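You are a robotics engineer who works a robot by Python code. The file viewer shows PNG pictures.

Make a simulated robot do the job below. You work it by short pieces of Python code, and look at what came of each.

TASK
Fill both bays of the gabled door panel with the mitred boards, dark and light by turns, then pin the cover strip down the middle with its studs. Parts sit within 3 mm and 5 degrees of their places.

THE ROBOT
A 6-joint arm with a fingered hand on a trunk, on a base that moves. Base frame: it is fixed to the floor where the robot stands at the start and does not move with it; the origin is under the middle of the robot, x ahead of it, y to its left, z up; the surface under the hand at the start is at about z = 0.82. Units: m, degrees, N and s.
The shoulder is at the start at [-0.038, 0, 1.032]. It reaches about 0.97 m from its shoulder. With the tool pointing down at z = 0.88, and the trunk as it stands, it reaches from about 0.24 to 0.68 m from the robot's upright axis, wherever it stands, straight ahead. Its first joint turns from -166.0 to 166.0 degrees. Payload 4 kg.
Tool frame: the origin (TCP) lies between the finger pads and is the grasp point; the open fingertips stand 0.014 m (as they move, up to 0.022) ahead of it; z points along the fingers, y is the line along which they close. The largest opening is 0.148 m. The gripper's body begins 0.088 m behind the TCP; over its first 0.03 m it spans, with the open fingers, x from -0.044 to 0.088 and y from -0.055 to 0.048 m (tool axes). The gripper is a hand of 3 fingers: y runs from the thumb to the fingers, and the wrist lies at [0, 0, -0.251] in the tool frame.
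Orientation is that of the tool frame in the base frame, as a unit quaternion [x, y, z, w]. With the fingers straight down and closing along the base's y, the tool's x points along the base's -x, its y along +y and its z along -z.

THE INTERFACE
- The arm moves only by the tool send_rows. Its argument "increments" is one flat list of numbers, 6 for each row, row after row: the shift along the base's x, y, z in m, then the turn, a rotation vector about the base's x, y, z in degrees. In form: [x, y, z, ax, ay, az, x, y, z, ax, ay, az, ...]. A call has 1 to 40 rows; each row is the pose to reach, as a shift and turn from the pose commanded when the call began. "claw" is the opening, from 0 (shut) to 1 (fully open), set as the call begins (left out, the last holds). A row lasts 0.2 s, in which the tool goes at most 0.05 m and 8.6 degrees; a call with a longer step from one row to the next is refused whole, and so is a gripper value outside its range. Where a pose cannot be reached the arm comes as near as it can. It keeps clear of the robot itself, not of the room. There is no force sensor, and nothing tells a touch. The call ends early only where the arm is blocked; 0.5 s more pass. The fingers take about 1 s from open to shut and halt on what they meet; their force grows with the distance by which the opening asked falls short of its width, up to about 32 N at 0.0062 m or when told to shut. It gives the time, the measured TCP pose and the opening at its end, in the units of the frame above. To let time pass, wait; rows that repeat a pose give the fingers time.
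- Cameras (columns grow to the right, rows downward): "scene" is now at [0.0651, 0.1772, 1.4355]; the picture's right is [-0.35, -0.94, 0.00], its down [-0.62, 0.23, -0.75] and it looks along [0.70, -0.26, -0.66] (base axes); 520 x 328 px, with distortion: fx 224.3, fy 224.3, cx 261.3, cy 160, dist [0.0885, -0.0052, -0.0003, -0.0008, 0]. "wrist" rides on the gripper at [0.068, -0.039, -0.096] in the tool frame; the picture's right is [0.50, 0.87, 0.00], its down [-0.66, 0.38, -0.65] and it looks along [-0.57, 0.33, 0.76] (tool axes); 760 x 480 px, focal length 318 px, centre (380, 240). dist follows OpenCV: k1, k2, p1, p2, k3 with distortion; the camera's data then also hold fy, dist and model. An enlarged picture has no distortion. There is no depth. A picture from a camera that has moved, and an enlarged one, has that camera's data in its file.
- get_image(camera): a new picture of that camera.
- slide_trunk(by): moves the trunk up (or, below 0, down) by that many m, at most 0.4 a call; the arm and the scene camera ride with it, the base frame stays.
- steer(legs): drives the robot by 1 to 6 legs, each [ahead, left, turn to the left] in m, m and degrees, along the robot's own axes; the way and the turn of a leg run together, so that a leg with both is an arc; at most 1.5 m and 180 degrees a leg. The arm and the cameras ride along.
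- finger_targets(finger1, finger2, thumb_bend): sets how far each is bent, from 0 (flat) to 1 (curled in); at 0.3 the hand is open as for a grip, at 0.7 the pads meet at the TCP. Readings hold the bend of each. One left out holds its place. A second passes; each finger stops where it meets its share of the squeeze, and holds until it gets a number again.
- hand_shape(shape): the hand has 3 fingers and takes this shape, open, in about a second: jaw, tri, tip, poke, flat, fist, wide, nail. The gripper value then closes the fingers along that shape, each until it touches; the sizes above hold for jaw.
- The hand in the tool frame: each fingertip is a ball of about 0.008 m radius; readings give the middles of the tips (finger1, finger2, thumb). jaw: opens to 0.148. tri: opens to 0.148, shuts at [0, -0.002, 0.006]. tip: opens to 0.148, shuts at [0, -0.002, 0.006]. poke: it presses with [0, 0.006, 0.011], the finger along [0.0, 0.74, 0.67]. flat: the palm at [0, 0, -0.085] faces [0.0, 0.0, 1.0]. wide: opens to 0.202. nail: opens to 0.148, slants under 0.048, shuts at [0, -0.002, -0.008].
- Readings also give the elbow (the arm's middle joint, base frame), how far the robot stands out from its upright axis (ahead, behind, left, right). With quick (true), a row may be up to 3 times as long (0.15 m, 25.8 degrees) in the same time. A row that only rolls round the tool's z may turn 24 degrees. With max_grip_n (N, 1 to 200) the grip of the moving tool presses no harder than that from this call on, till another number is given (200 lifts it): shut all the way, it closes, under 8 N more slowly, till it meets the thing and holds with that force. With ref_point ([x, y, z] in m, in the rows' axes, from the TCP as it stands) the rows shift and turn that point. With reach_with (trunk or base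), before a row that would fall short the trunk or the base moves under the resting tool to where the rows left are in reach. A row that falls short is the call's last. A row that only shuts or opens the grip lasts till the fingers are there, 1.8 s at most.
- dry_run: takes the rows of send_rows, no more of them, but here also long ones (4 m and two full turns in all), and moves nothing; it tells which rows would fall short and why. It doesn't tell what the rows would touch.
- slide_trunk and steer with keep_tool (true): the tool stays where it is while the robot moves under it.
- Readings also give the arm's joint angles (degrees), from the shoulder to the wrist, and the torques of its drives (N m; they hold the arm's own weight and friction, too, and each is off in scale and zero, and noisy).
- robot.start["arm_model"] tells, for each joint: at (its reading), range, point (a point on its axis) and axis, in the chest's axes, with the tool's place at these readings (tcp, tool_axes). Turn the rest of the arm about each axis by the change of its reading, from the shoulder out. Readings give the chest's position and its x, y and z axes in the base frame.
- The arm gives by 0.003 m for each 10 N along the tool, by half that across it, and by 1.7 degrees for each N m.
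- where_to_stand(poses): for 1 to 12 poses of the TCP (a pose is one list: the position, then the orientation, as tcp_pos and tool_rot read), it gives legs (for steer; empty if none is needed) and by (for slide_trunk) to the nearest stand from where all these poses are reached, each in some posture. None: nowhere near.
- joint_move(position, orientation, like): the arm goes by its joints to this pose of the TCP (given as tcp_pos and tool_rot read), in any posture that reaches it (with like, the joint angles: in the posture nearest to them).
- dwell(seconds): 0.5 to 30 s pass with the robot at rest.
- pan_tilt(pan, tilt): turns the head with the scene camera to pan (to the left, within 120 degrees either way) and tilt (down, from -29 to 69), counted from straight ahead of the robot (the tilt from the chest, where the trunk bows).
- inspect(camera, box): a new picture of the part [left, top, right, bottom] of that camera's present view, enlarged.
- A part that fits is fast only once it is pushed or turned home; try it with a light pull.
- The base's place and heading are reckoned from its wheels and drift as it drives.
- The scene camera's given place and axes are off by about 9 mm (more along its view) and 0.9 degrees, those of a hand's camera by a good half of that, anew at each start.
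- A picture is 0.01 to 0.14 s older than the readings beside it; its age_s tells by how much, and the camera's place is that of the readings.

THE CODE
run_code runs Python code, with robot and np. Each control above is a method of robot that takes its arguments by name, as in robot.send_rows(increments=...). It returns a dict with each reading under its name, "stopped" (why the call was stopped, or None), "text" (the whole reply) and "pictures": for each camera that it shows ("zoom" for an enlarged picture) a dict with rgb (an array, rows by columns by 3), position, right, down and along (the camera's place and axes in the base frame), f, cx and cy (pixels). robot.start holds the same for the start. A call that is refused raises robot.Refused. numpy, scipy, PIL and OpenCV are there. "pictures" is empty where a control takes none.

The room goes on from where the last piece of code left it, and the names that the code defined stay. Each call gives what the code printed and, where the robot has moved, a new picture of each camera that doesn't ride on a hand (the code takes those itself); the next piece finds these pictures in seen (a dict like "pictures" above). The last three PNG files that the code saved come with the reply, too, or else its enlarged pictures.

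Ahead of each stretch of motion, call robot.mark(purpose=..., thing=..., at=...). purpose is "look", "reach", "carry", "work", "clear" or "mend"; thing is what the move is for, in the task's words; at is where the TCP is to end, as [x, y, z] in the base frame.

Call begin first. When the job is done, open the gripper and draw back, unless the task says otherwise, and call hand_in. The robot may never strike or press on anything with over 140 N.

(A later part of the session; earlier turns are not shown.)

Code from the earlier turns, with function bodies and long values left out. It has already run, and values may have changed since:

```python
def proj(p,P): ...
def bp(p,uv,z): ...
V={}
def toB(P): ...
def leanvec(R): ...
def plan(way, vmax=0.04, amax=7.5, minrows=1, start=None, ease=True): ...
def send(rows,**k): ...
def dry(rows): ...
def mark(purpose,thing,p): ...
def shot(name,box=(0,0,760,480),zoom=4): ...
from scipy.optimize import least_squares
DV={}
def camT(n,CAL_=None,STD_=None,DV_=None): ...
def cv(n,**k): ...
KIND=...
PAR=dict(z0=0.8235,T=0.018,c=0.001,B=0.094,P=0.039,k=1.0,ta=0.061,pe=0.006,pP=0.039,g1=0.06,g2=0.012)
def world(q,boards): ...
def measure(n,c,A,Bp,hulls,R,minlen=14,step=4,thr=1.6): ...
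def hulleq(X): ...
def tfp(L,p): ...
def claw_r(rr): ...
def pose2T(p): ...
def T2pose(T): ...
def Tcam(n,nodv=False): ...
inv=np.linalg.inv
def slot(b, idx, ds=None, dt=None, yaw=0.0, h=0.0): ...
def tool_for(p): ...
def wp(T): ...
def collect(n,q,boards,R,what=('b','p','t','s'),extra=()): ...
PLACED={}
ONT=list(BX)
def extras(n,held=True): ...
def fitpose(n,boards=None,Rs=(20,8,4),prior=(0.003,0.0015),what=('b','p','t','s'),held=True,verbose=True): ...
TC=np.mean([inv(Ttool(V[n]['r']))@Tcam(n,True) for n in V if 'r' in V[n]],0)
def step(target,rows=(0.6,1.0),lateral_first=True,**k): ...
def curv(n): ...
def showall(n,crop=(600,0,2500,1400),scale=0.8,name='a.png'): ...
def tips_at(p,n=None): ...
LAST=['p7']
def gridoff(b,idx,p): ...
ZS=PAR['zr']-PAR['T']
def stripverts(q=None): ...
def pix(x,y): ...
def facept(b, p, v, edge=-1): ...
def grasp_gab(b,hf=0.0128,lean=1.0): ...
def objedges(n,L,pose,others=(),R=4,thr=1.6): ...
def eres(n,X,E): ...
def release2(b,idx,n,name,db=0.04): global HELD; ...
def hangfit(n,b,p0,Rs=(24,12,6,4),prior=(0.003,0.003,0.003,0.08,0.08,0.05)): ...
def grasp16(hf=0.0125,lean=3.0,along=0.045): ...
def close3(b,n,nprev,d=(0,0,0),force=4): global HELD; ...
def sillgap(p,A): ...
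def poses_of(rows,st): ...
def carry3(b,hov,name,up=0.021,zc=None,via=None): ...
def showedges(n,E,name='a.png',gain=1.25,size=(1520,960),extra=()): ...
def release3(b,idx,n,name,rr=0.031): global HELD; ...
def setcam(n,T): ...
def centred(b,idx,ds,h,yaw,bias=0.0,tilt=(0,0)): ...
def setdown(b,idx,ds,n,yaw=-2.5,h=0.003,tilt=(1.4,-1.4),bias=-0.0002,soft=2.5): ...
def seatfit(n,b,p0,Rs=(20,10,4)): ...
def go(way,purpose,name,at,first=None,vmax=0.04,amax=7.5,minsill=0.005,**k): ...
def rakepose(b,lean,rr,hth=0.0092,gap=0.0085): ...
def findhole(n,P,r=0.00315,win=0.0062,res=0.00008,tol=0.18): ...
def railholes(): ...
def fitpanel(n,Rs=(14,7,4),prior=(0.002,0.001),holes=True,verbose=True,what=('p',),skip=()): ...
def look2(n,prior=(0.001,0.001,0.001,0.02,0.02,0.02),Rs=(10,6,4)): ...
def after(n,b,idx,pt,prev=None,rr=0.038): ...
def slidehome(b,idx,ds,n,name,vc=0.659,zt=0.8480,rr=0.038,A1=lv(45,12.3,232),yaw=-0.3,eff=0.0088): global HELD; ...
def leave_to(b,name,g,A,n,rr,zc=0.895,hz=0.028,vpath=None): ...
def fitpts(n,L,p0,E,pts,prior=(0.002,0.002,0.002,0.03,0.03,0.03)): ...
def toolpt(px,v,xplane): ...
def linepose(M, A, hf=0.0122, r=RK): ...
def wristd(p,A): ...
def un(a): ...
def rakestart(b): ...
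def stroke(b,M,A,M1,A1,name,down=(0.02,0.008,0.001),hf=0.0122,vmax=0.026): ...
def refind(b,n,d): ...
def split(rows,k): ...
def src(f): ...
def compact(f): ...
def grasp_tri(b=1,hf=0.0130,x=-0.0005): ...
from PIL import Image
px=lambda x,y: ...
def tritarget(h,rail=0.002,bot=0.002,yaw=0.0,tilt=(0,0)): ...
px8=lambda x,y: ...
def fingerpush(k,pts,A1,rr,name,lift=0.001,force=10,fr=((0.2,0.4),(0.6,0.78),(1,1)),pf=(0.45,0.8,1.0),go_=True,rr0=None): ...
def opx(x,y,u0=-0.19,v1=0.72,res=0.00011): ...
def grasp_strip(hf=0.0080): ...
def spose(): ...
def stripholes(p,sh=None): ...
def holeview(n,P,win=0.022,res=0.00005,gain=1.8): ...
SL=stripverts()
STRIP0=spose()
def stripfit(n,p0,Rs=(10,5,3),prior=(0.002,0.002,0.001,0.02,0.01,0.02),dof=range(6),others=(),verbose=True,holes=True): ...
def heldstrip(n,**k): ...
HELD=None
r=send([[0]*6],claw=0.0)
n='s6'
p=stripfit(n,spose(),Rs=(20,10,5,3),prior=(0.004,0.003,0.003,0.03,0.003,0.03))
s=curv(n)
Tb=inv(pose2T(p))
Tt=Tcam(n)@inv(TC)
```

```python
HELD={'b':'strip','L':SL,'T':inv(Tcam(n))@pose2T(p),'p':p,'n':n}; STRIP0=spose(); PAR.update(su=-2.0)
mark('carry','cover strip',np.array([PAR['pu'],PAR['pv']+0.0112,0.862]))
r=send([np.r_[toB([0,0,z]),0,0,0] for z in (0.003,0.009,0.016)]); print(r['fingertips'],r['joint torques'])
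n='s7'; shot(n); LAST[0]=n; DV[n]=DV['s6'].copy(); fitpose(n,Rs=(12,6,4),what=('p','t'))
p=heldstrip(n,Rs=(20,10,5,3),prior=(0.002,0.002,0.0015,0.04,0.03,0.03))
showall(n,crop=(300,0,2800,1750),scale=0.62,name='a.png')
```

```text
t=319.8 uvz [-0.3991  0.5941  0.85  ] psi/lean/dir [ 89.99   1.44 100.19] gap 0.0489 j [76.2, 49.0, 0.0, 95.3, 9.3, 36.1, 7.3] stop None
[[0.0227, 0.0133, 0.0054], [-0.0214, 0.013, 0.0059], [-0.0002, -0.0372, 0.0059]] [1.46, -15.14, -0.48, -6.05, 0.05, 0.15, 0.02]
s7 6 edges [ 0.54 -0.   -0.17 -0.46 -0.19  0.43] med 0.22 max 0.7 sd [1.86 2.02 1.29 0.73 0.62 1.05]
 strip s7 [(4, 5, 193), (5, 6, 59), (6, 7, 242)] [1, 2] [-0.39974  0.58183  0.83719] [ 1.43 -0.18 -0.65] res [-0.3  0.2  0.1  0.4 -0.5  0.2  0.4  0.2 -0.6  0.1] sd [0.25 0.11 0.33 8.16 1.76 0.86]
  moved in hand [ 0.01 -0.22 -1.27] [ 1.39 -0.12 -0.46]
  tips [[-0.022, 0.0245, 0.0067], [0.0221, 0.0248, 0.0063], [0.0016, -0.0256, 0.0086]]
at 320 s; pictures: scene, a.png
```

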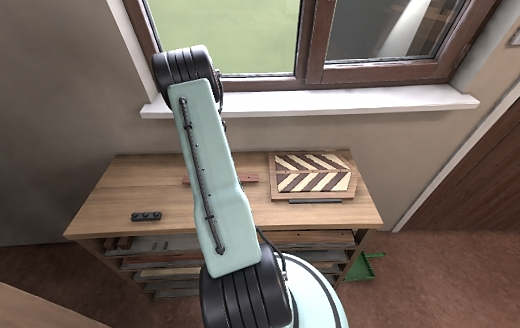

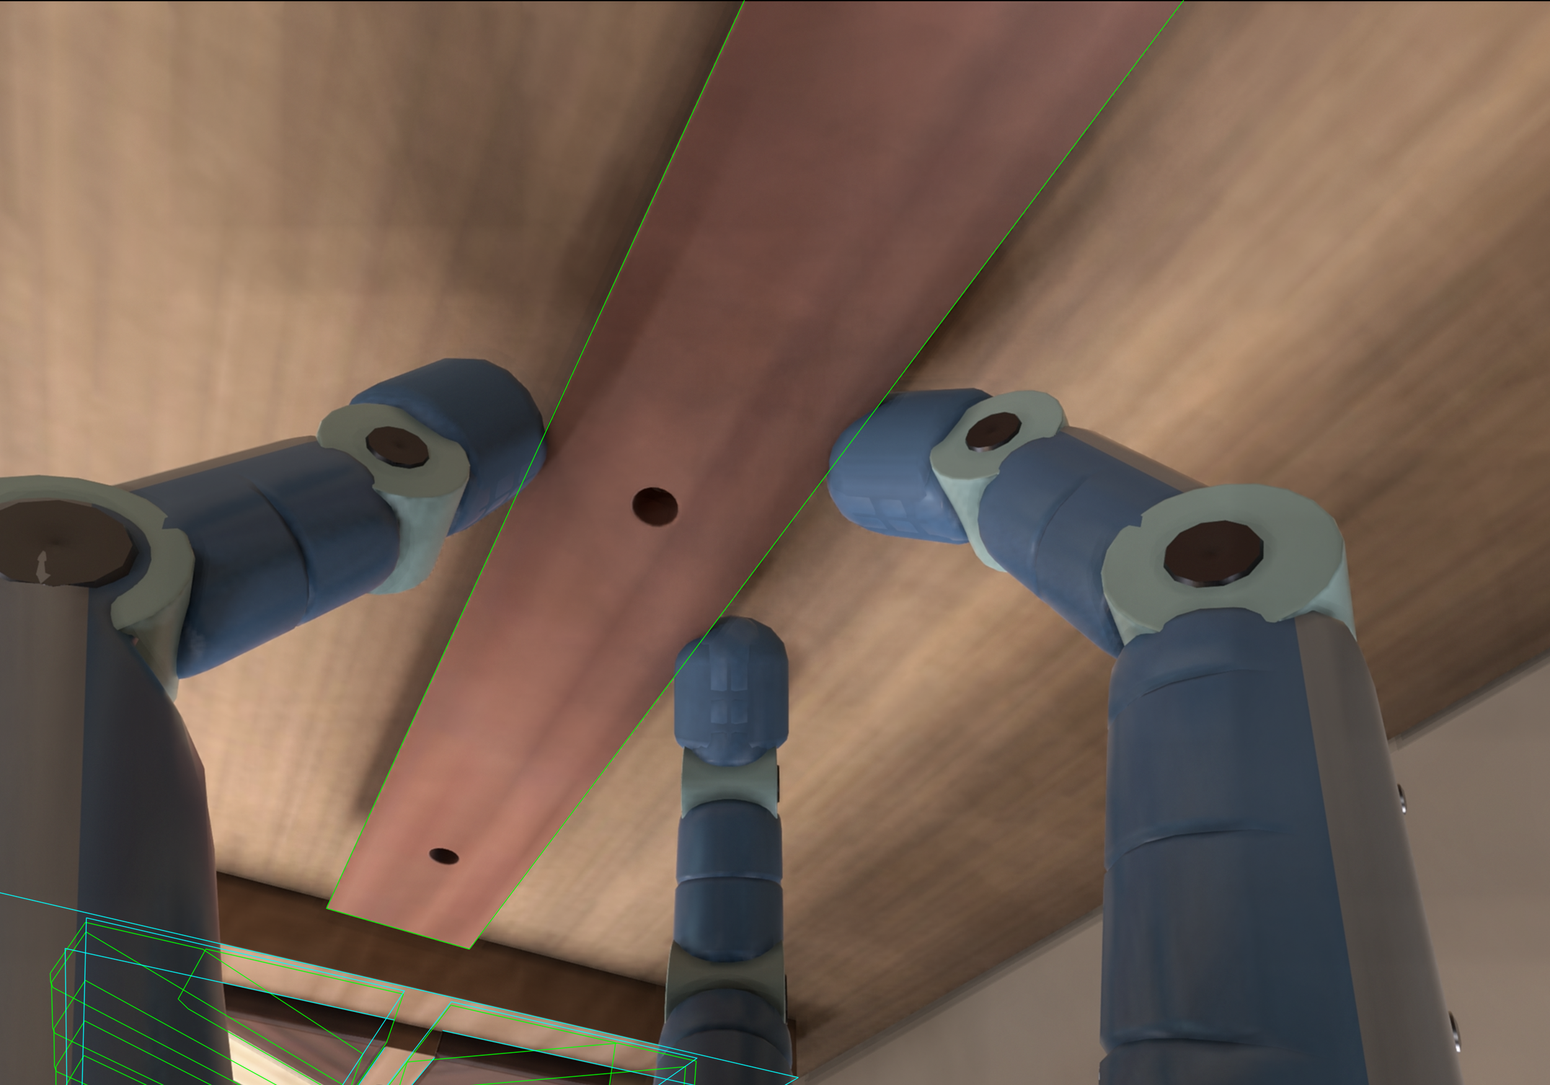

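```python
def striptarget(h,tilt=(0,0)):
    return np.array([PAR['pu']-PAR['sh'],PAR['pv'],PAR['zr']+h,np.radians(tilt[0]),np.radians(tilt[1]),PAR['pa']])
hov=striptarget(0.007); Th=tool_for(hov); p1,a1=wp(Th); print(p1,a1,sillgap(p1,a1),wristd(p1,a1))
st=curv('s7'); p0=st[0]; a0=leanvec(st[1])
way=[(p0+[0.003,0.0,0.012],a0),(np.array([p0[0]+0.03,p0[1]+0.001,p1[2]+0.004]),a0+(a1-a0)*0.3),(np.array([p1[0]-0.05,p1[1]-0.001,p1[2]+0.004]),a1),(p1,a1)]
rows=plan(way,vmax=0.028,start=st); print(len(rows),dry(rows)['text']); print([x[0].round(3).tolist() for x in poses_of(rows,st)][:5])
ra,rb=split(rows,3); r=send(ra); print(r['fingertips'],r['joint torques'])
n='s8'; shot(n); LAST[0]=n; DV[n]=DV['s7'].copy(); fitpose(n,Rs=(12,6,4),what=('p','t'))
p=heldstrip(n,Rs=(20,10,5,3),prior=(0.002,0.002,0.0015,0.04,0.03,0.03))
showall(n,crop=(300,0,2800,1750),scale=0.62,name='a.png')
```

```text
[-0.01296239  0.61345524  0.86977172] [ 9.06471141e+01 -8.45951407e-02  2.75232061e+00] 0.03901669386043255 0.6039843488366431
17 rows: every row is in reach
17 every row is in reach
fingertips at the last pose, as now bent (base frame): [[0.405, -0.481, 0.865], [0.369, -0.507, 0.864], [0.356, -0.454, 0.866]]
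[[-0.396, 0.593, 0.863], [-0.373, 0.594, 0.873], [-0.347, 0.595, 0.874], [-0.321, 0.597, 0.874], [-0.296, 0.598, 0.874]]
t=320.8 uvz [-0.3472  0.5968  0.8747] psi/lean/dir [90.61  1.96 92.44] gap 0.0489 j [81.9, 46.2, 0.0, 96.9, 9.2, 38.5, 1.3] stop None
[[0.0235, 0.0146, 0.0058], [-0.022, 0.0134, 0.0045], [-0.0002, -0.0372, 0.0059]] [1.04, -14.74, -0.32, -6.13, 0.01, 0.09, 0.03]
s8 8 edges [-0.66 -0.2  -1.37  0.36  0.01 -0.07] med 0.21 max 1.5 sd [0.92 1.54 0.84 0.54 0.28 0.72]
 strip s8 [(4, 5, 161), (5, 6, 60), (6, 7, 247)] [1, 2] [-0.34949  0.58406  0.8617 ] [ 1.07 -0.89  0.01] res [ 0.2  0.3  0.1  0.5 -0.5 -0.  -0.2 -0.2 -0.5  0.2] sd [0.19 0.09 0.24 8.16 1.31 0.6 ]
  moved in hand [-0.02 -0.15  0.21] [ 0.36 -0.89  0.24]
  tips [[-0.0226, 0.0261, 0.0062], [0.023, 0.0253, 0.0069], [0.0016, -0.0254, 0.0086]]
at 321 s; pictures: scene, a.png
```

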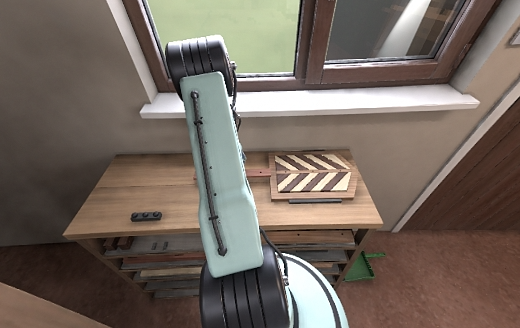

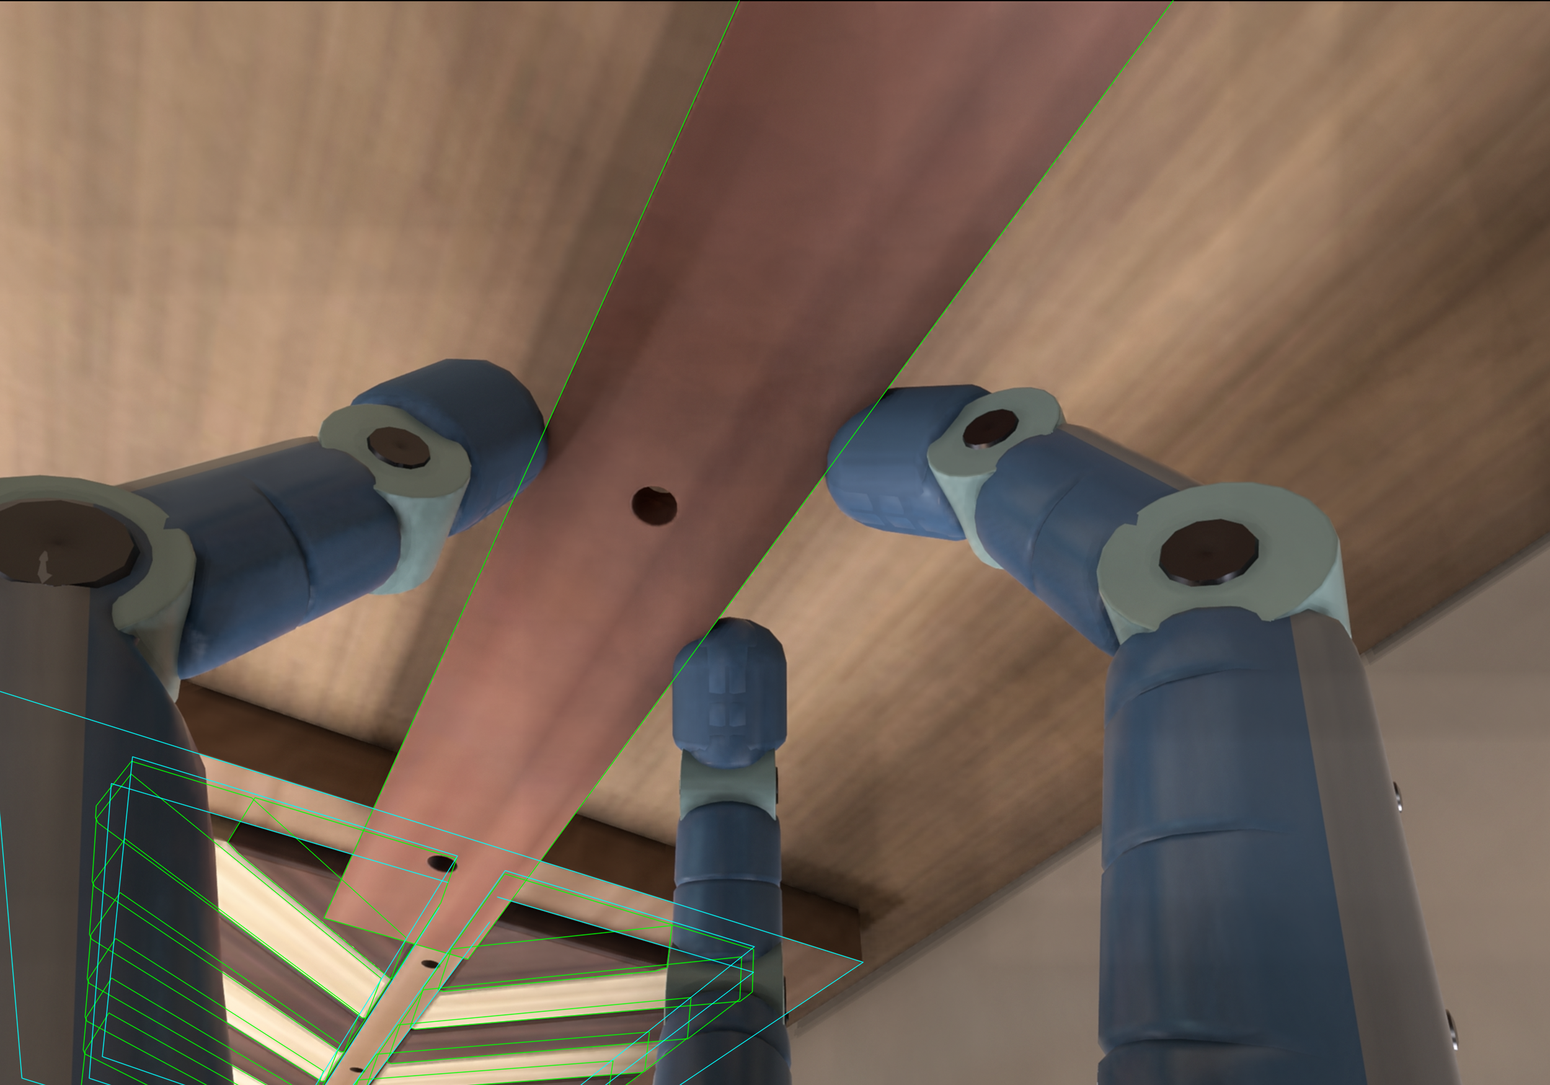

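```python
hov=striptarget(0.008); Th=tool_for(hov); p1,a1=wp(Th); print(p1,a1)
st=curv('s8'); p0=st[0]; a0=leanvec(st[1])
way=[(np.array([p0[0]+0.06,p0[1]+0.004,p1[2]+0.008]),a0+(a1-a0)*0.7),(np.array([p1[0]-0.05,p1[1]-0.001,p1[2]+0.007]),a1),(p1,a1)]
rows=plan(way,vmax=0.03,start=st); print(len(rows),dry(rows)['text'])
r=send(rows); print(r['fingertips'],r['joint torques'])
n='s9'; shot(n); LAST[0]=n; E=fitpanel(n,Rs=(20,8,5,4),holes=False); print([(e[2],e[5]) for e in E])
p=heldstrip(n,Rs=(20,10,5,3),prior=(0.002,0.002,0.0015,0.04,0.04,0.03))
print('holes off',((stripholes(p)-railholes())*1000).round(2))
showall(n,crop=(0,0,3040,1920),scale=0.55,name='a.png')
```

```text
[-0.01269748  0.61367891  0.87046511] [90.42304092  0.81499874  3.10857905]
14 rows: every row is in reach
14 every row is in reach
fingertips at the last pose, as now bent (base frame): [[0.404, -0.482, 0.864], [0.368, -0.508, 0.864], [0.355, -0.455, 0.866]]
t=324.1 uvz [-0.0123  0.614   0.8696] psi/lean/dir [90.5   3.11 78.17] gap 0.0489 j [115.7, 58.2, 0.0, 78.4, 5.6, 48.9, -29.1] stop None
[[0.0235, 0.0146, 0.0058], [-0.022, 0.0134, 0.0045], [-0.0002, -0.0372, 0.0059]] [1.34, -16.83, -0.27, -6.67, -0.07, 0.04, 0.02]
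s9 4 edges 0 holes [ 0.8  -0.08  0.13 -0.03 -0.55  0.19] med 0.06 max 0.4 holeres [] sd [1.14 1.35 1.16 0.45 0.37 0.24]
[(32, 126), (34, 204), (38, 71), (40, 92)]
 strip s9 [(4, 5, 171), (5, 6, 60), (6, 7, 250)] [1, 2] [-0.0149   0.60042  0.85682] [ 0.4  -0.41 -0.01] res [-0.   0.2  0.3  0.3 -0.3  0.2  0.3  0.1 -0.6  0.2] sd [0.19 0.08 0.24 8.06 1.31 0.59]
  moved in hand [ 0.03  0.12 -0.28] [ 0.27 -0.1  -0.05]
  tips [[-0.0226, 0.026, 0.0064], [0.0229, 0.0253, 0.007], [0.0016, -0.0255, 0.009]]
holes off [[-1.1  -1.43 14.53]
 [-1.1  -1.29 15.36]
 [-1.1  -1.16 16.19]]
at 324 s; pictures: scene, a.png
```

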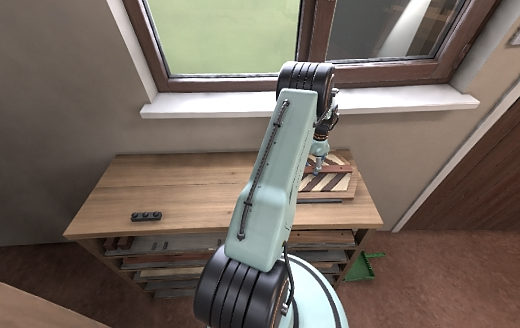

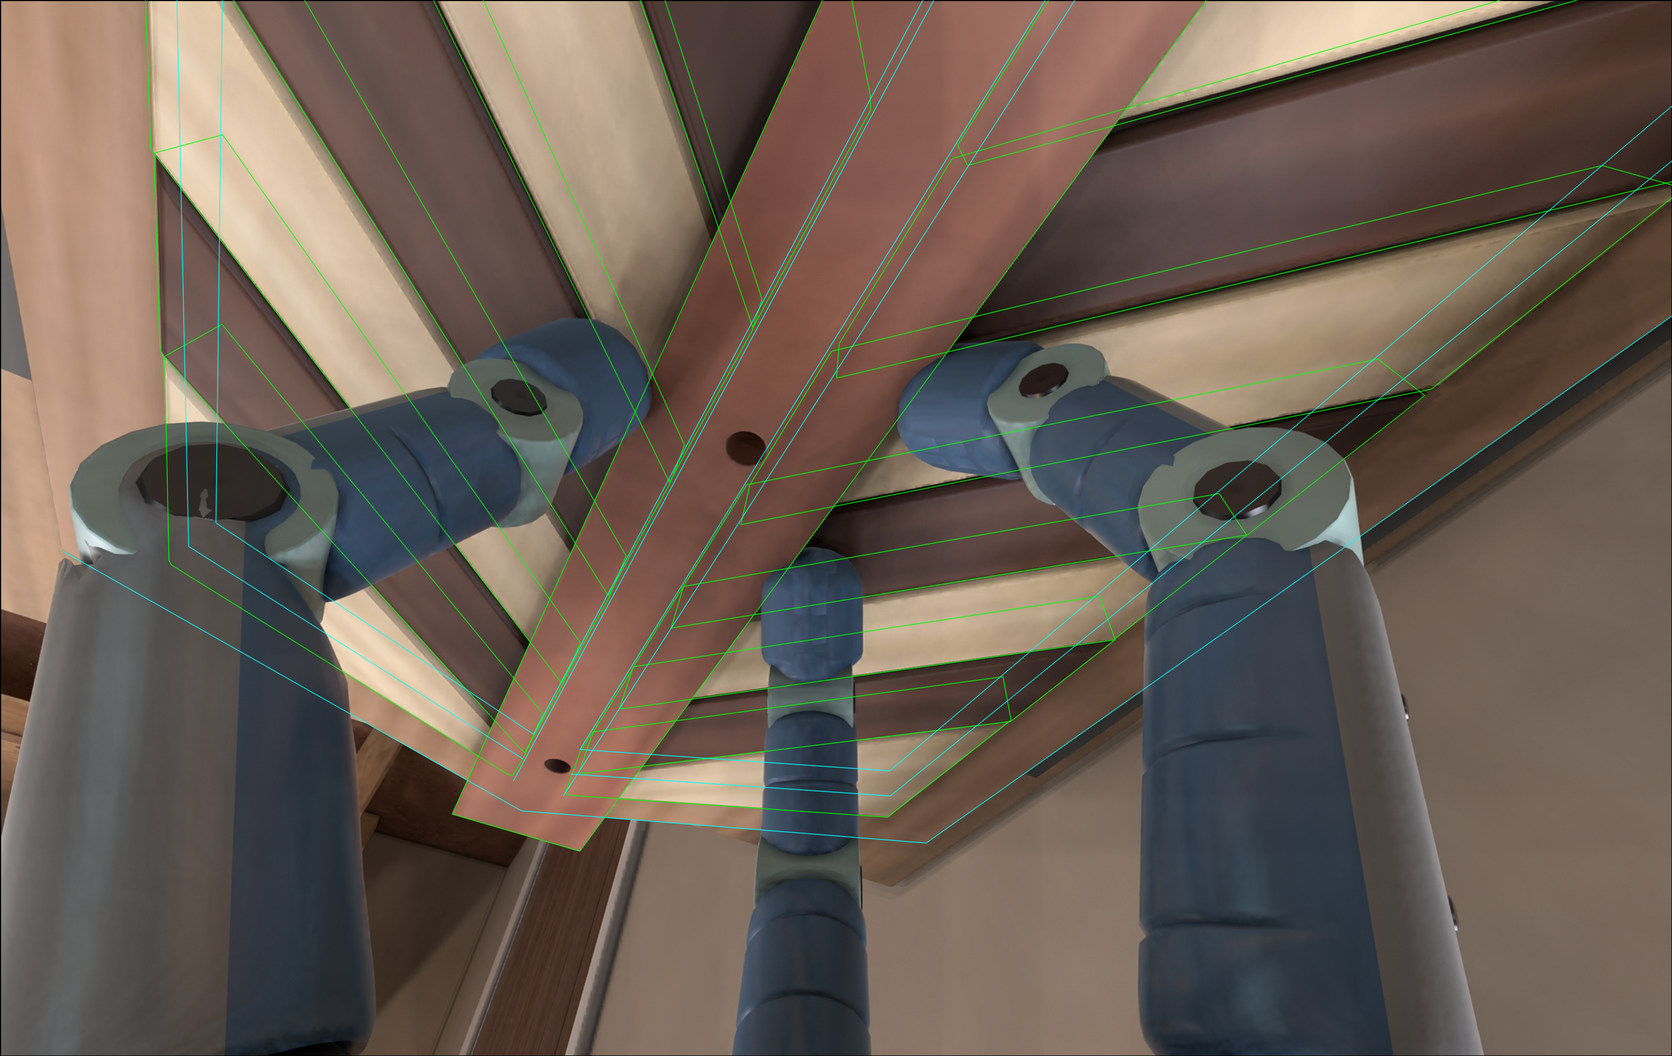

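```python
IDX={3:0,13:1,8:2,14:3,4:4,10:5,7:6,12:7,1:0,15:1,2:2,9:3,5:4,11:5,6:6,16:7}
def jointline(b,off,campos):
    # silhouette of the upper slanted face of board b, whose offsets (outer, rail) are off (mm); returns 2 points
    m=KIND[b][1]; q=PAR; idx=IDX[b]; W=q['hb']-q['hr']; p=slot(b,idx,ds=0.0); p[2]=ZS; o0=gridoff(b,idx,p)
    ts=np.array([0.004,W-0.004]); vs=q['pv']-m*(q['hb']-ts); o=(off[0]-o0[0]+(off[1]-o0[1]-off[0]+o0[0])*ts/W)/1000
    X=np.array([[facept(b,p,v,-1)+oo,v,q['zr']-q['c']] for v,oo in zip(vs,o)])
    nrm=np.array([1,-m,0])/np.sqrt(2); dist=(X[0]-campos)@nrm; hgt=campos[2]-X[0,2]
    if dist>hgt: X=X+[-q['c']*np.sqrt(2),0,q['c']]
    return X,dist/hgt
def jmeas(n,b,off,R=8,others=()):
    c=cv(n); X,ratio=jointline(b,off,c['position'])
    if ratio<0.05: return None
    mm=measure(n,c,X[0],X[1],[hulleq(x) for x in others],R,thr=3.0,minlen=40)
    if not mm or mm[1]<25: return None
    Y=bp(c,mm[0],X[0,2]); m=KIND[b][1]; W=PAR['hb']-PAR['hr']; t=PAR['hb']+(Y[:,1]-PAR['pv'])*m
    d=np.array([Y[i,0]-np.interp(Y[i,1],X[::(1 if X[1,1]>X[0,1] else -1),1],X[::(1 if X[1,1]>X[0,1] else -1),0]) for i in range(2)])*1000
    return dict(pts=mm[0],cnt=mm[1],t=t/W,o=d+off[0]+(off[1]-off[0])*t/W,ratio=ratio)
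OFF={b:gridoff(b,IDX[b],PLACED[b]) for b in (13,14,10,15,9,11)}; print(OFF)
print([k for k in V if k[0]=='k'][-70:])
CM={b:[] for b in OFF}
for n in ['k2i','k15j','k15i','k15h','k15g','k9j','k9i','k1g','k1f','k9h','k9g']:
    for b in OFF:
        if b==15 and n not in('k2i','k15j'): continue
        if b==9 and n in('k9i','k9h','k9g'): continue
        m=jmeas(n,b,OFF[b],R=12)
        if m: CM[b].append(m); print(n,b,m['cnt'],round(m['ratio'],2),m['t'].round(2),m['o'].round(2))
```

```text
{13: array([0.54622459, 1.21798823]), 14: array([0.85901556, 2.33654977]), 10: array([0.97438506, 3.06983937]), 15: array([0.20998343, 0.09019038]), 9: array([2.78014723, 4.78027463]), 11: array([4.82961516, 5.08325171])}
['k12b', 'k12c', 'k12d', 'k12e', 'k12f', 'k12g', 'k12h', 'k12i', 'k16a', 'k16b', 'k16c', 'k16d', 'k16e', 'k16f', 'k16g', 'k6a', 'k6b', 'k6c', 'k6d', 'k6e', 'k6f', 'k6g', 'k11a', 'k11b', 'k11c', 'k11d', 'k11e', 'k11f', 'k5a', 'k5b', 'k5c', 'k5d', 'k5e', 'k5f', 'k9a', 'k9b', 'k9c', 'k2a', 'k2b', 'k1a', 'k1b', 'k9d', 'k9e', 'k9f', 'k9g', 'k9h', 'k9i', 'k9j', 'k1c', 'k1d', 'k1e', 'k1f', 'k1g', 'k15a', 'k15b', 'k15c', 'k15d', 'k15e', 'k15f', 'k15g', 'k15h', 'k15i', 'k15j', 'k2c', 'k2d', 'k2e', 'k2f', 'k2g', 'k2h', 'k2i']
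k2i 13 73 1.13 [0.39 0.51] [0.43 0.67]
k2i 14 147 1.63 [0.51 0.87] [1.37 2.14]
k2i 10 169 2.14 [0.22 0.82] [1.75 2.97]
k2i 15 251 0.12 [0.28 0.86] [-0.05 -0.12]
k2i 9 102 0.64 [0.2  0.88] [3.24 4.67]
k2i 11 93 1.15 [0.14 0.57] [4.79 4.86]
k15j 13 247 0.8 [0.15 0.86] [-0.2   1.53]
k15j 14 197 1.26 [0.33 0.84] [1.08 2.41]
k15j 10 182 1.72 [0.19 0.81] [1.76 3.43]
k15j 15 184 0.47 [0.13 0.74] [0.55 0.28]
k15j 9 153 0.94 [0.14 0.6 ] [3.69 4.49]
k15j 11 110 1.41 [0.14 0.57] [5.58 5.4 ]
k15i 13 155 1.16 [0.58 0.89] [1.02 1.69]
k15i 14 137 1.61 [0.49 0.87] [1.87 2.71]
k15i 10 81 2.07 [0.31 0.6 ] [2.83 3.42]
k15i 9 120 0.94 [0.14 0.86] [3.53 4.97]
k15i 11 50 1.41 [0.1  0.31] [5.47 5.49]
k15h 13 161 1.13 [0.57 0.88] [0.96 1.66]
k15h 14 139 1.59 [0.48 0.87] [1.79 2.65]
k15h 10 89 2.04 [0.31 0.63] [2.69 3.34]
k15h 9 122 0.93 [0.14 0.86] [3.56 4.92]
k15h 11 53 1.39 [0.1  0.33] [5.43 5.43]
k15g 13 139 1.25 [0.22 0.9 ] [-0.01  1.5 ]
k15g 14 165 1.75 [0.37 0.85] [1.14 2.21]
k15g 10 158 2.24 [0.18 0.8 ] [1.74 3.05]
k15g 9 97 0.83 [0.15 0.51] [3.32 4.02]
k15g 11 104 1.34 [0.16 0.68] [5.23 5.05]
k9j 14 108 1.77 [0.72 0.91] [2.09 2.54]
k9j 10 150 2.32 [0.42 0.86] [2.36 3.35]
k9j 9 206 0.47 [0.18 0.82] [3.74 4.87]
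k9j 11 67 1.04 [0.11 0.88] [5.34 5.09]
k9i 14 112 1.77 [0.7  0.91] [2.02 2.49]
k9i 10 151 2.32 [0.4  0.85] [2.36 3.33]
k9i 11 64 1.05 [0.11 0.89] [5.32 5.08]
k1g 13 232 0.8 [0.14 0.86] [0.12 1.55]
k1g 9 178 1.55 [0.26 0.83] [3.86 4.96]
k1g 11 129 2.03 [0.15 0.62] [5.42 5.4 ]
k1f 13 204 0.79 [0.31 0.63] [0.05 0.73]
k1f 14 73 1.29 [0.23 0.4 ] [0.65 1.04]
k1f 10 41 1.79 [0.34 0.46] [1.81 2.07]
k1f 9 166 1.62 [0.3  0.84] [3.7  4.56]
k1f 11 128 2.13 [0.15 0.64] [5.1  4.89]
k9h 13 64 1.31 [0.53 0.63] [0.76 0.98]
k9h 14 160 1.89 [0.14 0.88] [0.63 2.26]
k9h 10 153 2.48 [0.34 0.84] [1.93 3.03]
k9h 11 82 1.34 [0.13 0.5 ] [5.28 5.13]
k9g 13 108 1.08 [0.4  0.57] [0.5  0.85]
k9g 14 149 1.55 [0.49 0.87] [1.48 2.29]
k9g 10 155 2.02 [0.26 0.83] [1.94 3.09]
k9g 11 74 1.13 [0.13 0.48] [5.22 5.15]
at 324 s; pictures: none, as the robot has not moved
```

```python
for b in OFF:
    t=np.concatenate([m['t'] for m in CM[b]]); o=np.concatenate([m['o'] for m in CM[b]]); w=np.concatenate([[np.sqrt(min(m['cnt'],150))/max(1,m['ratio'])]*2 for m in CM[b]])
    k=np.polyfit(t,o,1,w=w); OFF[b]=np.array([k[1],k[0]+k[1]]); print(b,OFF[b].round(2),np.std(o-np.polyval(k,t)).round(2))
def fitcam(n,Rs=(10,6,4),prior=(0.002,0.001),others=None,holes=(),verbose=True):
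    O,_=world(PAR,ONT); v=V[n]
    for R in Rs:
        ex=extras(n,True)+list(others or []); blk=ex[len(PLACED):]
        E=[(O[e[1]][e[2]],O[e[1]][e[3]],e[4],e[5],'p%d'%e[2]) for e in collect(n,PAR,ONT,R,('p',),ex)]
        for b in OFF:
            m=jmeas(n,b,OFF[b],R=R,others=blk)
            if m: X,_=jointline(b,OFF[b],cv(n)['position']); E.append((X[0],X[1],m['pts'],m['cnt'],'b%d'%b))
        A_=np.array([e[0] for e in E]); B_=np.array([e[1] for e in E]); pts=np.array([e[2] for e in E]); w=np.array([min(1,np.sqrt(e[3]/60)) for e in E])
        def f(x):
            p,Rm=camT(n,DV_={n:x}); l=np.cross((A_-p)@Rm,(B_-p)@Rm); l/=np.linalg.norm(l[:,:2],axis=1)[:,None]
            e=((l[:,None,0]*(pts[...,0]-v['cx'])+l[:,None,1]*(pts[...,1]-v['cy'])+l[:,None,2]*v['f'])*w[:,None]).ravel()
            sc=max(1,R/6)
            return np.r_[np.sign(e)*sc*np.sqrt(np.log1p((e/sc)**2/2)*2),x[:3]/prior[0],x[3:]/prior[1]]
        s=least_squares(f,DV.get(n,np.zeros(6)),x_scale=0.001); DV[n]=s.x
    sdv=np.sqrt(np.diag(np.linalg.inv(s.jac.T@s.jac)))
    if verbose: print(n,(s.x*1000).round(2),'sd',(sdv*1000).round(2),[(e[4],s.fun[2*i:2*i+2].round(1).tolist()) for i,e in enumerate(E)])
n='s9'; fitcam(n); p=heldstrip(n,Rs=(5,3)); print('holes off',((stripholes(p)-railholes())*1000).round(2))
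print(world(PAR,[])[0]['pedges'][30:44].round(4))
```

```text
13 [-0.47  1.85] 0.11
14 [0.28 2.75] 0.18
10 [1.46 3.63] 0.33
15 [ 0.4  -0.06] 0.23
9 [3.25 5.13] 0.17
11 [5.31 5.02] 0.19
s9 [ 2.16 -0.59 -0.08 -0.06  0.02  0.52] sd [0.71 0.48 0.81 0.15 0.13 0.09] [('p32', [-0.3, -0.5]), ('p34', [-0.5, 0.4]), ('p38', [0.5, 0.8]), ('p40', [-0.1, -0.3]), ('b14', [0.0, -0.4]), ('b10', [0.4, 0.6]), ('b15', [0.0, 0.0]), ('b9', [-0.1, 0.6]), ('b11', [0.4, 0.6])]
 strip s9 [(4, 5, 168), (5, 6, 60), (6, 7, 250)] [1, 2] [-0.01441  0.60059  0.85684] [ 0.35 -0.36 -0.02] res [-0.   0.2  0.3  0.3 -0.3  0.2  0.3  0.1 -0.6  0.2] sd [0.18 0.08 0.23 7.59 1.27 0.59]
  moved in hand [ 0.01  0.   -0.01] [ 0.02 -0.   -0.  ]
  tips [[-0.0226, 0.026, 0.0064], [0.0229, 0.0253, 0.007], [0.0016, -0.0255, 0.009]]
holes off [[-0.6  -1.23 14.65]
 [-0.61 -1.12 15.38]
 [-0.61 -1.01 16.11]]
[[-0.1687  0.6099  0.85  ]
 [ 0.1454  0.6095  0.85  ]
 [-0.1966  0.4711  0.8417]
 [ 0.118   0.4706  0.8417]
 [-0.1963  0.7327  0.8417]
 [ 0.1184  0.7323  0.8417]
 [-0.1966  0.4711  0.8417]
 [-0.1963  0.7327  0.8417]
 [ 0.118   0.4706  0.8417]
 [ 0.1798  0.6014  0.8417]
 [ 0.1184  0.7323  0.8417]
 [ 0.1798  0.6014  0.8417]]
at 324 s; pictures: none, as the robot has not moved
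```

```python
tg=striptarget(0.0014); r=step(tg,rows=(0.45,0.85,1.0)); print(r['fingertips'],r['joint torques'])
def striplook(n,prev):
    shot(n); LAST[0]=n; DV[n]=DV[prev].copy(); fitcam(n,Rs=(16,8,4)); p=heldstrip(n,Rs=(12,5,3),prior=(0.002,0.002,0.0015,0.04,0.04,0.03))
    print('holes off',((stripholes(p)-railholes()-[0,0,PAR['sT']])*1000).round(2).tolist()); return p
p=striplook('s10','s9')
showall('s10',crop=(300,0,2800,1750),scale=0.62,name='a.png')
```

```text
cmd [ 0.64  1.14 -5.49] [-0.35  0.36 -0.06]
t=325.1 uvz [-0.0111  0.6136  0.8649] psi/lean/dir [90.5   3.67 71.83] gap 0.0489 j [115.8, 59.3, 0.0, 77.0, 5.8, 49.9, -29.3] stop None
[[0.0235, 0.0146, 0.0058], [-0.022, 0.0134, 0.0045], [-0.0002, -0.0372, 0.0059]] [1.53, -16.8, -0.32, -7.25, 0.01, 0.03, 0.03]
s10 [ 0.62 -0.75 -0.03  0.14 -0.05 -0.53] sd [0.74 0.45 0.8  0.15 0.13 0.09] [('p32', [-0.6, -0.3]), ('p34', [-0.6, 0.5]), ('p38', [0.6, 0.8]), ('p40', [0.1, -0.2]), ('b14', [-0.0, -0.5]), ('b10', [0.7, 0.5]), ('b15', [-0.0, 0.0]), ('b9', [-0.1, 0.6]), ('b11', [0.4, 0.7])]
 strip s10 [(4, 5, 201), (5, 6, 60), (6, 7, 246)] [1, 2] [-0.01361  0.60172  0.85189] [-0.05  0.11 -0.04] res [-0.1 -0.2  0.4  0.2 -0.4  0.3  0.4  0.2 -0.4  0.2] sd [0.19 0.08 0.25 8.12 1.33 0.6 ]
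  moved in hand [ 0.03  0.02 -0.07] [ 0.1  -0.02 -0.  ]
  tips [[-0.0226, 0.026, 0.0064], [0.0229, 0.0253, 0.007], [0.0016, -0.0255, 0.0091]]
holes off [[0.27, 0.0, 2.07], [0.27, 0.08, 1.86], [0.27, 0.15, 1.65]]
at 325 s; pictures: scene, a.png
```

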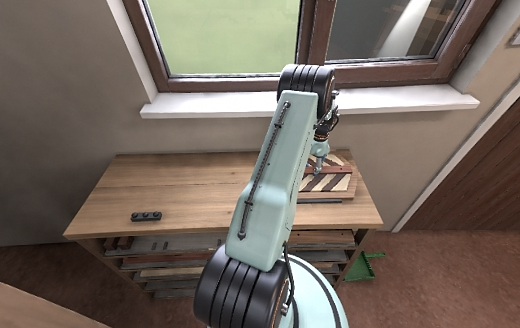

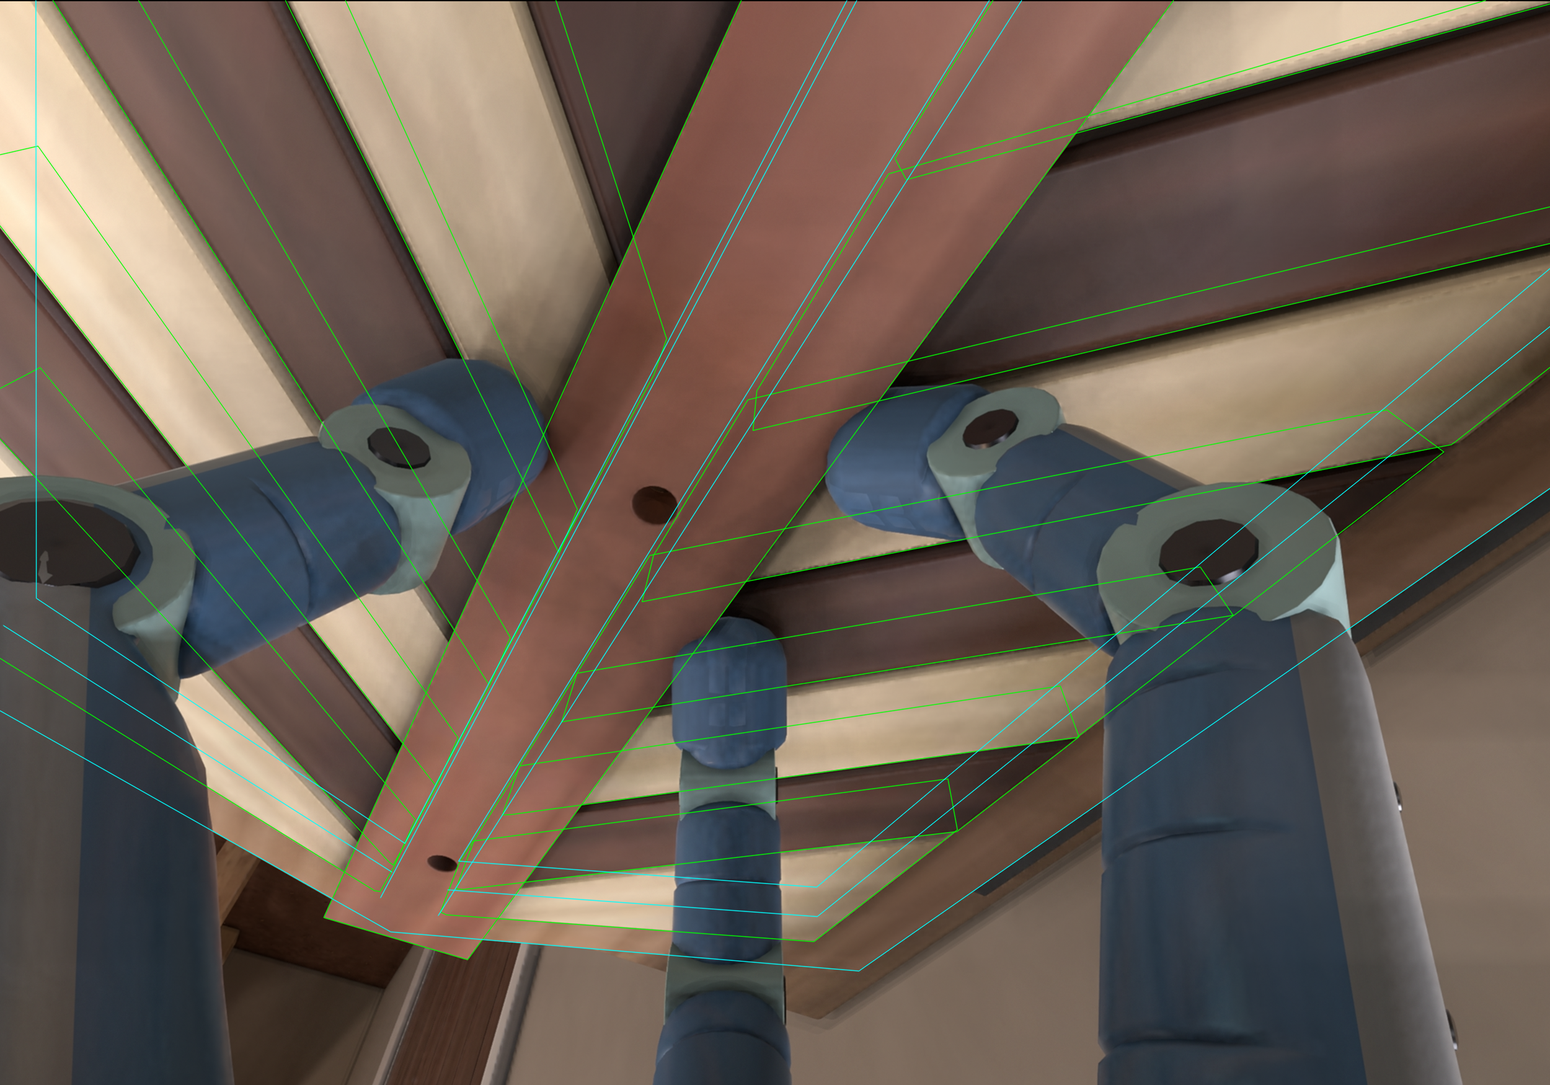

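```python
r=send([np.r_[toB([-0.0002,0,z]),0,0,0] for z in (-0.0013,-0.0020)]); print(r['fingertips'],r['joint torques'])
p=striplook('s11','s10')
c=cv('s11'); P=stripholes(p)[1]; uv=proj(c,P[None])[0][0].astype(int)
im=V['s11']['rgb'][uv[1]-60:uv[1]+60,uv[0]-60:uv[0]+60].astype(float); im=np.clip(255*(im/255*3.5)**0.7,0,255).astype(np.uint8)
Image.fromarray(im).resize((840,840),Image.BICUBIC).save('a.png')
```

```text
t=325.5 uvz [-0.0118  0.614   0.8627] psi/lean/dir [90.5   3.67 71.83] gap 0.0489 j [115.8, 59.4, 0.0, 77.0, 5.8, 49.7, -29.3] stop None
[[0.0236, 0.0132, 0.0057], [-0.022, 0.0134, 0.0045], [-0.0002, -0.0372, 0.0059]] [1.36, -16.96, -0.25, -6.32, 0.0, 0.03, 0.01]
s11 [ 0.92  0.1  -0.18 -0.37  0.16 -1.05] sd [0.72 0.44 0.79 0.15 0.12 0.09] [('p32', [-0.4, -0.3]), ('p34', [-0.5, 0.5]), ('p38', [0.6, 0.9]), ('p40', [0.1, -0.2]), ('b14', [-0.0, -0.5]), ('b10', [0.5, 0.5]), ('b15', [-0.1, -0.1]), ('b9', [-0.0, 0.8]), ('b11', [0.5, 0.7])]
 strip s11 [(4, 5, 184), (5, 6, 60), (6, 7, 245)] [1, 2] [-0.01357  0.60177  0.85088] [ 0.05 -0.12 -0.04] res [-0.   0.   0.4  0.3 -0.3  0.3  0.3  0.1 -0.5  0.3] sd [0.19 0.08 0.25 8.1  1.32 0.58]
  moved in hand [-0.04 -0.05  0.1 ] [ 0.07 -0.21  0.01]
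  tips [[-0.0227, 0.0246, 0.0066], [0.023, 0.0253, 0.0068], [0.0016, -0.0255, 0.009]]
holes off [[0.27, 0.03, 0.6], [0.27, 0.11, 0.85], [0.27, 0.19, 1.1]]
at 326 s; pictures: scene, a.png
```

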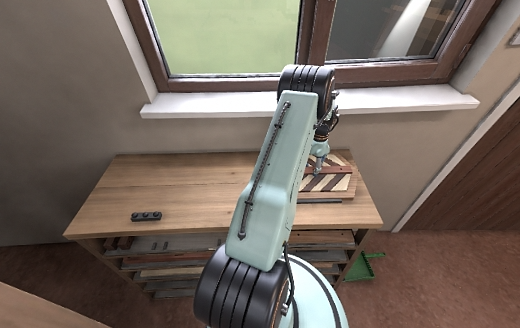

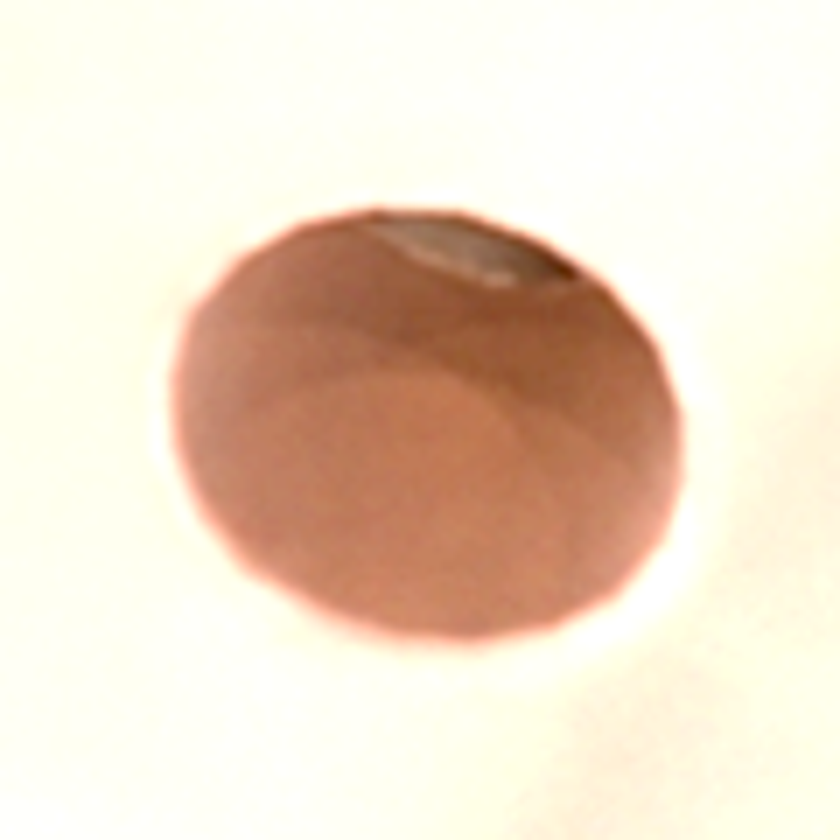

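```python
r=send([np.r_[toB([-0.0003,-0.0001,z]),0,0,0] for z in (-0.0008,-0.0012)],claw=0.0,max_grip_n=2); print(r['fingertips'],r['joint torques'])
p=striplook('s12','s11')
def holecrop(n,P,w=60,g=3.5,sz=840):
    uv=proj(cv(n),P[None])[0][0].astype(int); im=V[n]['rgb'][uv[1]-w:uv[1]+w,uv[0]-w:uv[0]+w].astype(float); im=np.clip(255*(im/255*g)**0.7,0,255).astype(np.uint8)
    return np.array(Image.fromarray(im).resize((sz,sz),Image.BICUBIC))
Image.fromarray(holecrop('s12',stripholes(p)[1])).save('a.png')
```

```text
t=326.2 uvz [-0.0118  0.6141  0.8625] psi/lean/dir [90.39  3.55 71.78] gap 0.0497 j [115.8, 59.4, 0.0, 77.0, 5.8, 49.6, -29.3] stop None
[[0.0228, 0.0129, 0.0056], [-0.022, 0.0134, 0.0045], [-0.0003, -0.0378, 0.0062]] [1.42, -15.92, -0.24, -5.86, 0.02, 0.08, 0.0]
s12 [ 0.9   0.13 -0.19 -0.32  0.1  -1.11] sd [0.73 0.44 0.8  0.15 0.13 0.09] [('p32', [-0.5, -0.3]), ('p34', [-0.6, 0.5]), ('p38', [0.6, 0.9]), ('p40', [0.1, -0.2]), ('b14', [-0.0, -0.5]), ('b10', [0.5, 0.4]), ('b15', [-0.1, -0.1]), ('b9', [0.1, 0.9]), ('b11', [0.4, 0.7])]
 strip s12 [(4, 5, 213), (5, 6, 60), (6, 7, 248)] [1, 2] [-0.01351  0.60163  0.85087] [ 0.02 -0.12  0.03] res [ 0.1 -0.1  0.4  0.3 -0.4  0.2  0.2  0.1 -0.4  0.3] sd [0.19 0.08 0.25 8.1  1.33 0.59]
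  moved in hand [ 0.03 -0.19  0.14] [-0.09  0.02  0.09]
  tips [[-0.0218, 0.0246, 0.0066], [0.023, 0.0255, 0.0067], [0.0017, -0.0259, 0.0086]]
holes off [[0.33, -0.23, 0.6], [0.33, -0.03, 0.84], [0.33, 0.18, 1.08]]
at 326 s; pictures: scene, a.png
```

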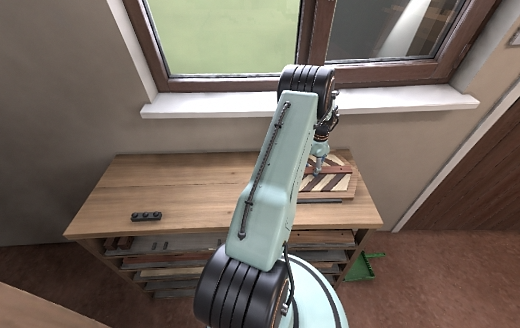

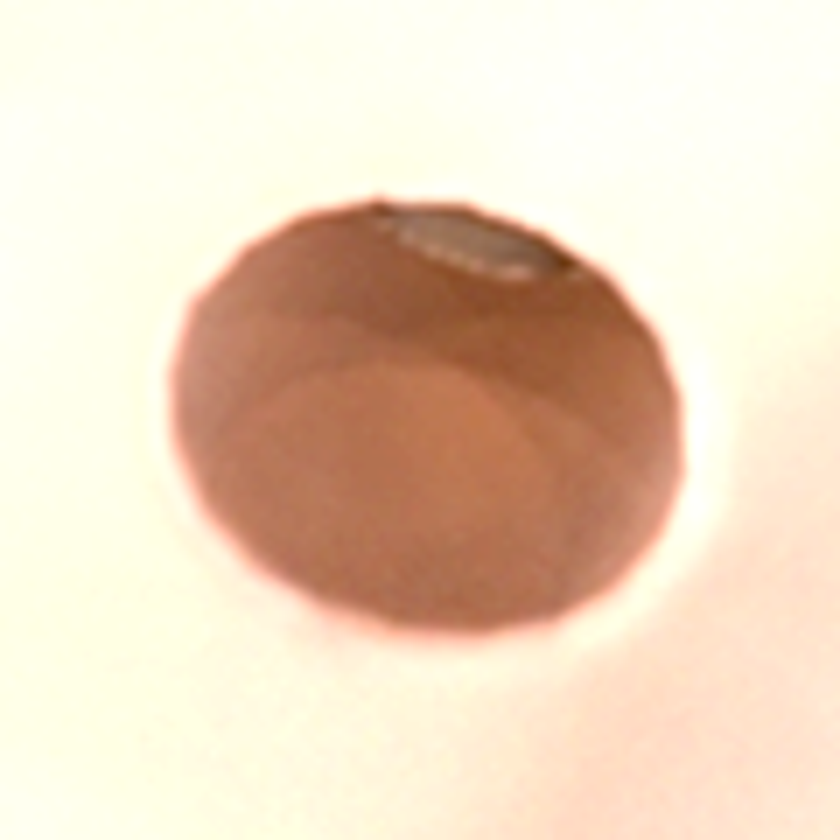

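```python
def zoomat(P,n,w=24,k=4):
    uv=proj(cv(n),P[None])[0][0]/4; box=[int(uv[0]-w),int(uv[1]-w*0.63),int(uv[0]-w)+2*w,int(uv[1]-w*0.63)+int(2*w*0.63)]
    ps=[robot.inspect(camera='wrist',box=box)['pictures']['zoom'] for _ in range(k)]
    return np.mean([q['rgb'].astype(float) for q in ps],0),ps[0]
im,pz=zoomat(stripholes(HELD['p'])[1],'s12',w=16,k=6); print(im.shape,pz['f'])
o=np.clip(255*(im/255*3.2)**0.75,0,255).astype(np.uint8); Image.fromarray(o).resize((o.shape[1]*2,o.shape[0]*2),Image.BICUBIC).save('a.png')
Image.fromarray(np.hstack([holecrop('k15j',railholes()[1],sz=560),holecrop('k2i',railholes()[0],sz=560),holecrop('s6',stripholes(STRIP0)[1],sz=560)])).save('b.png')
```

```text
(480, 760, 3) 5079.3
at 326 s; pictures: a.png, b.png
```

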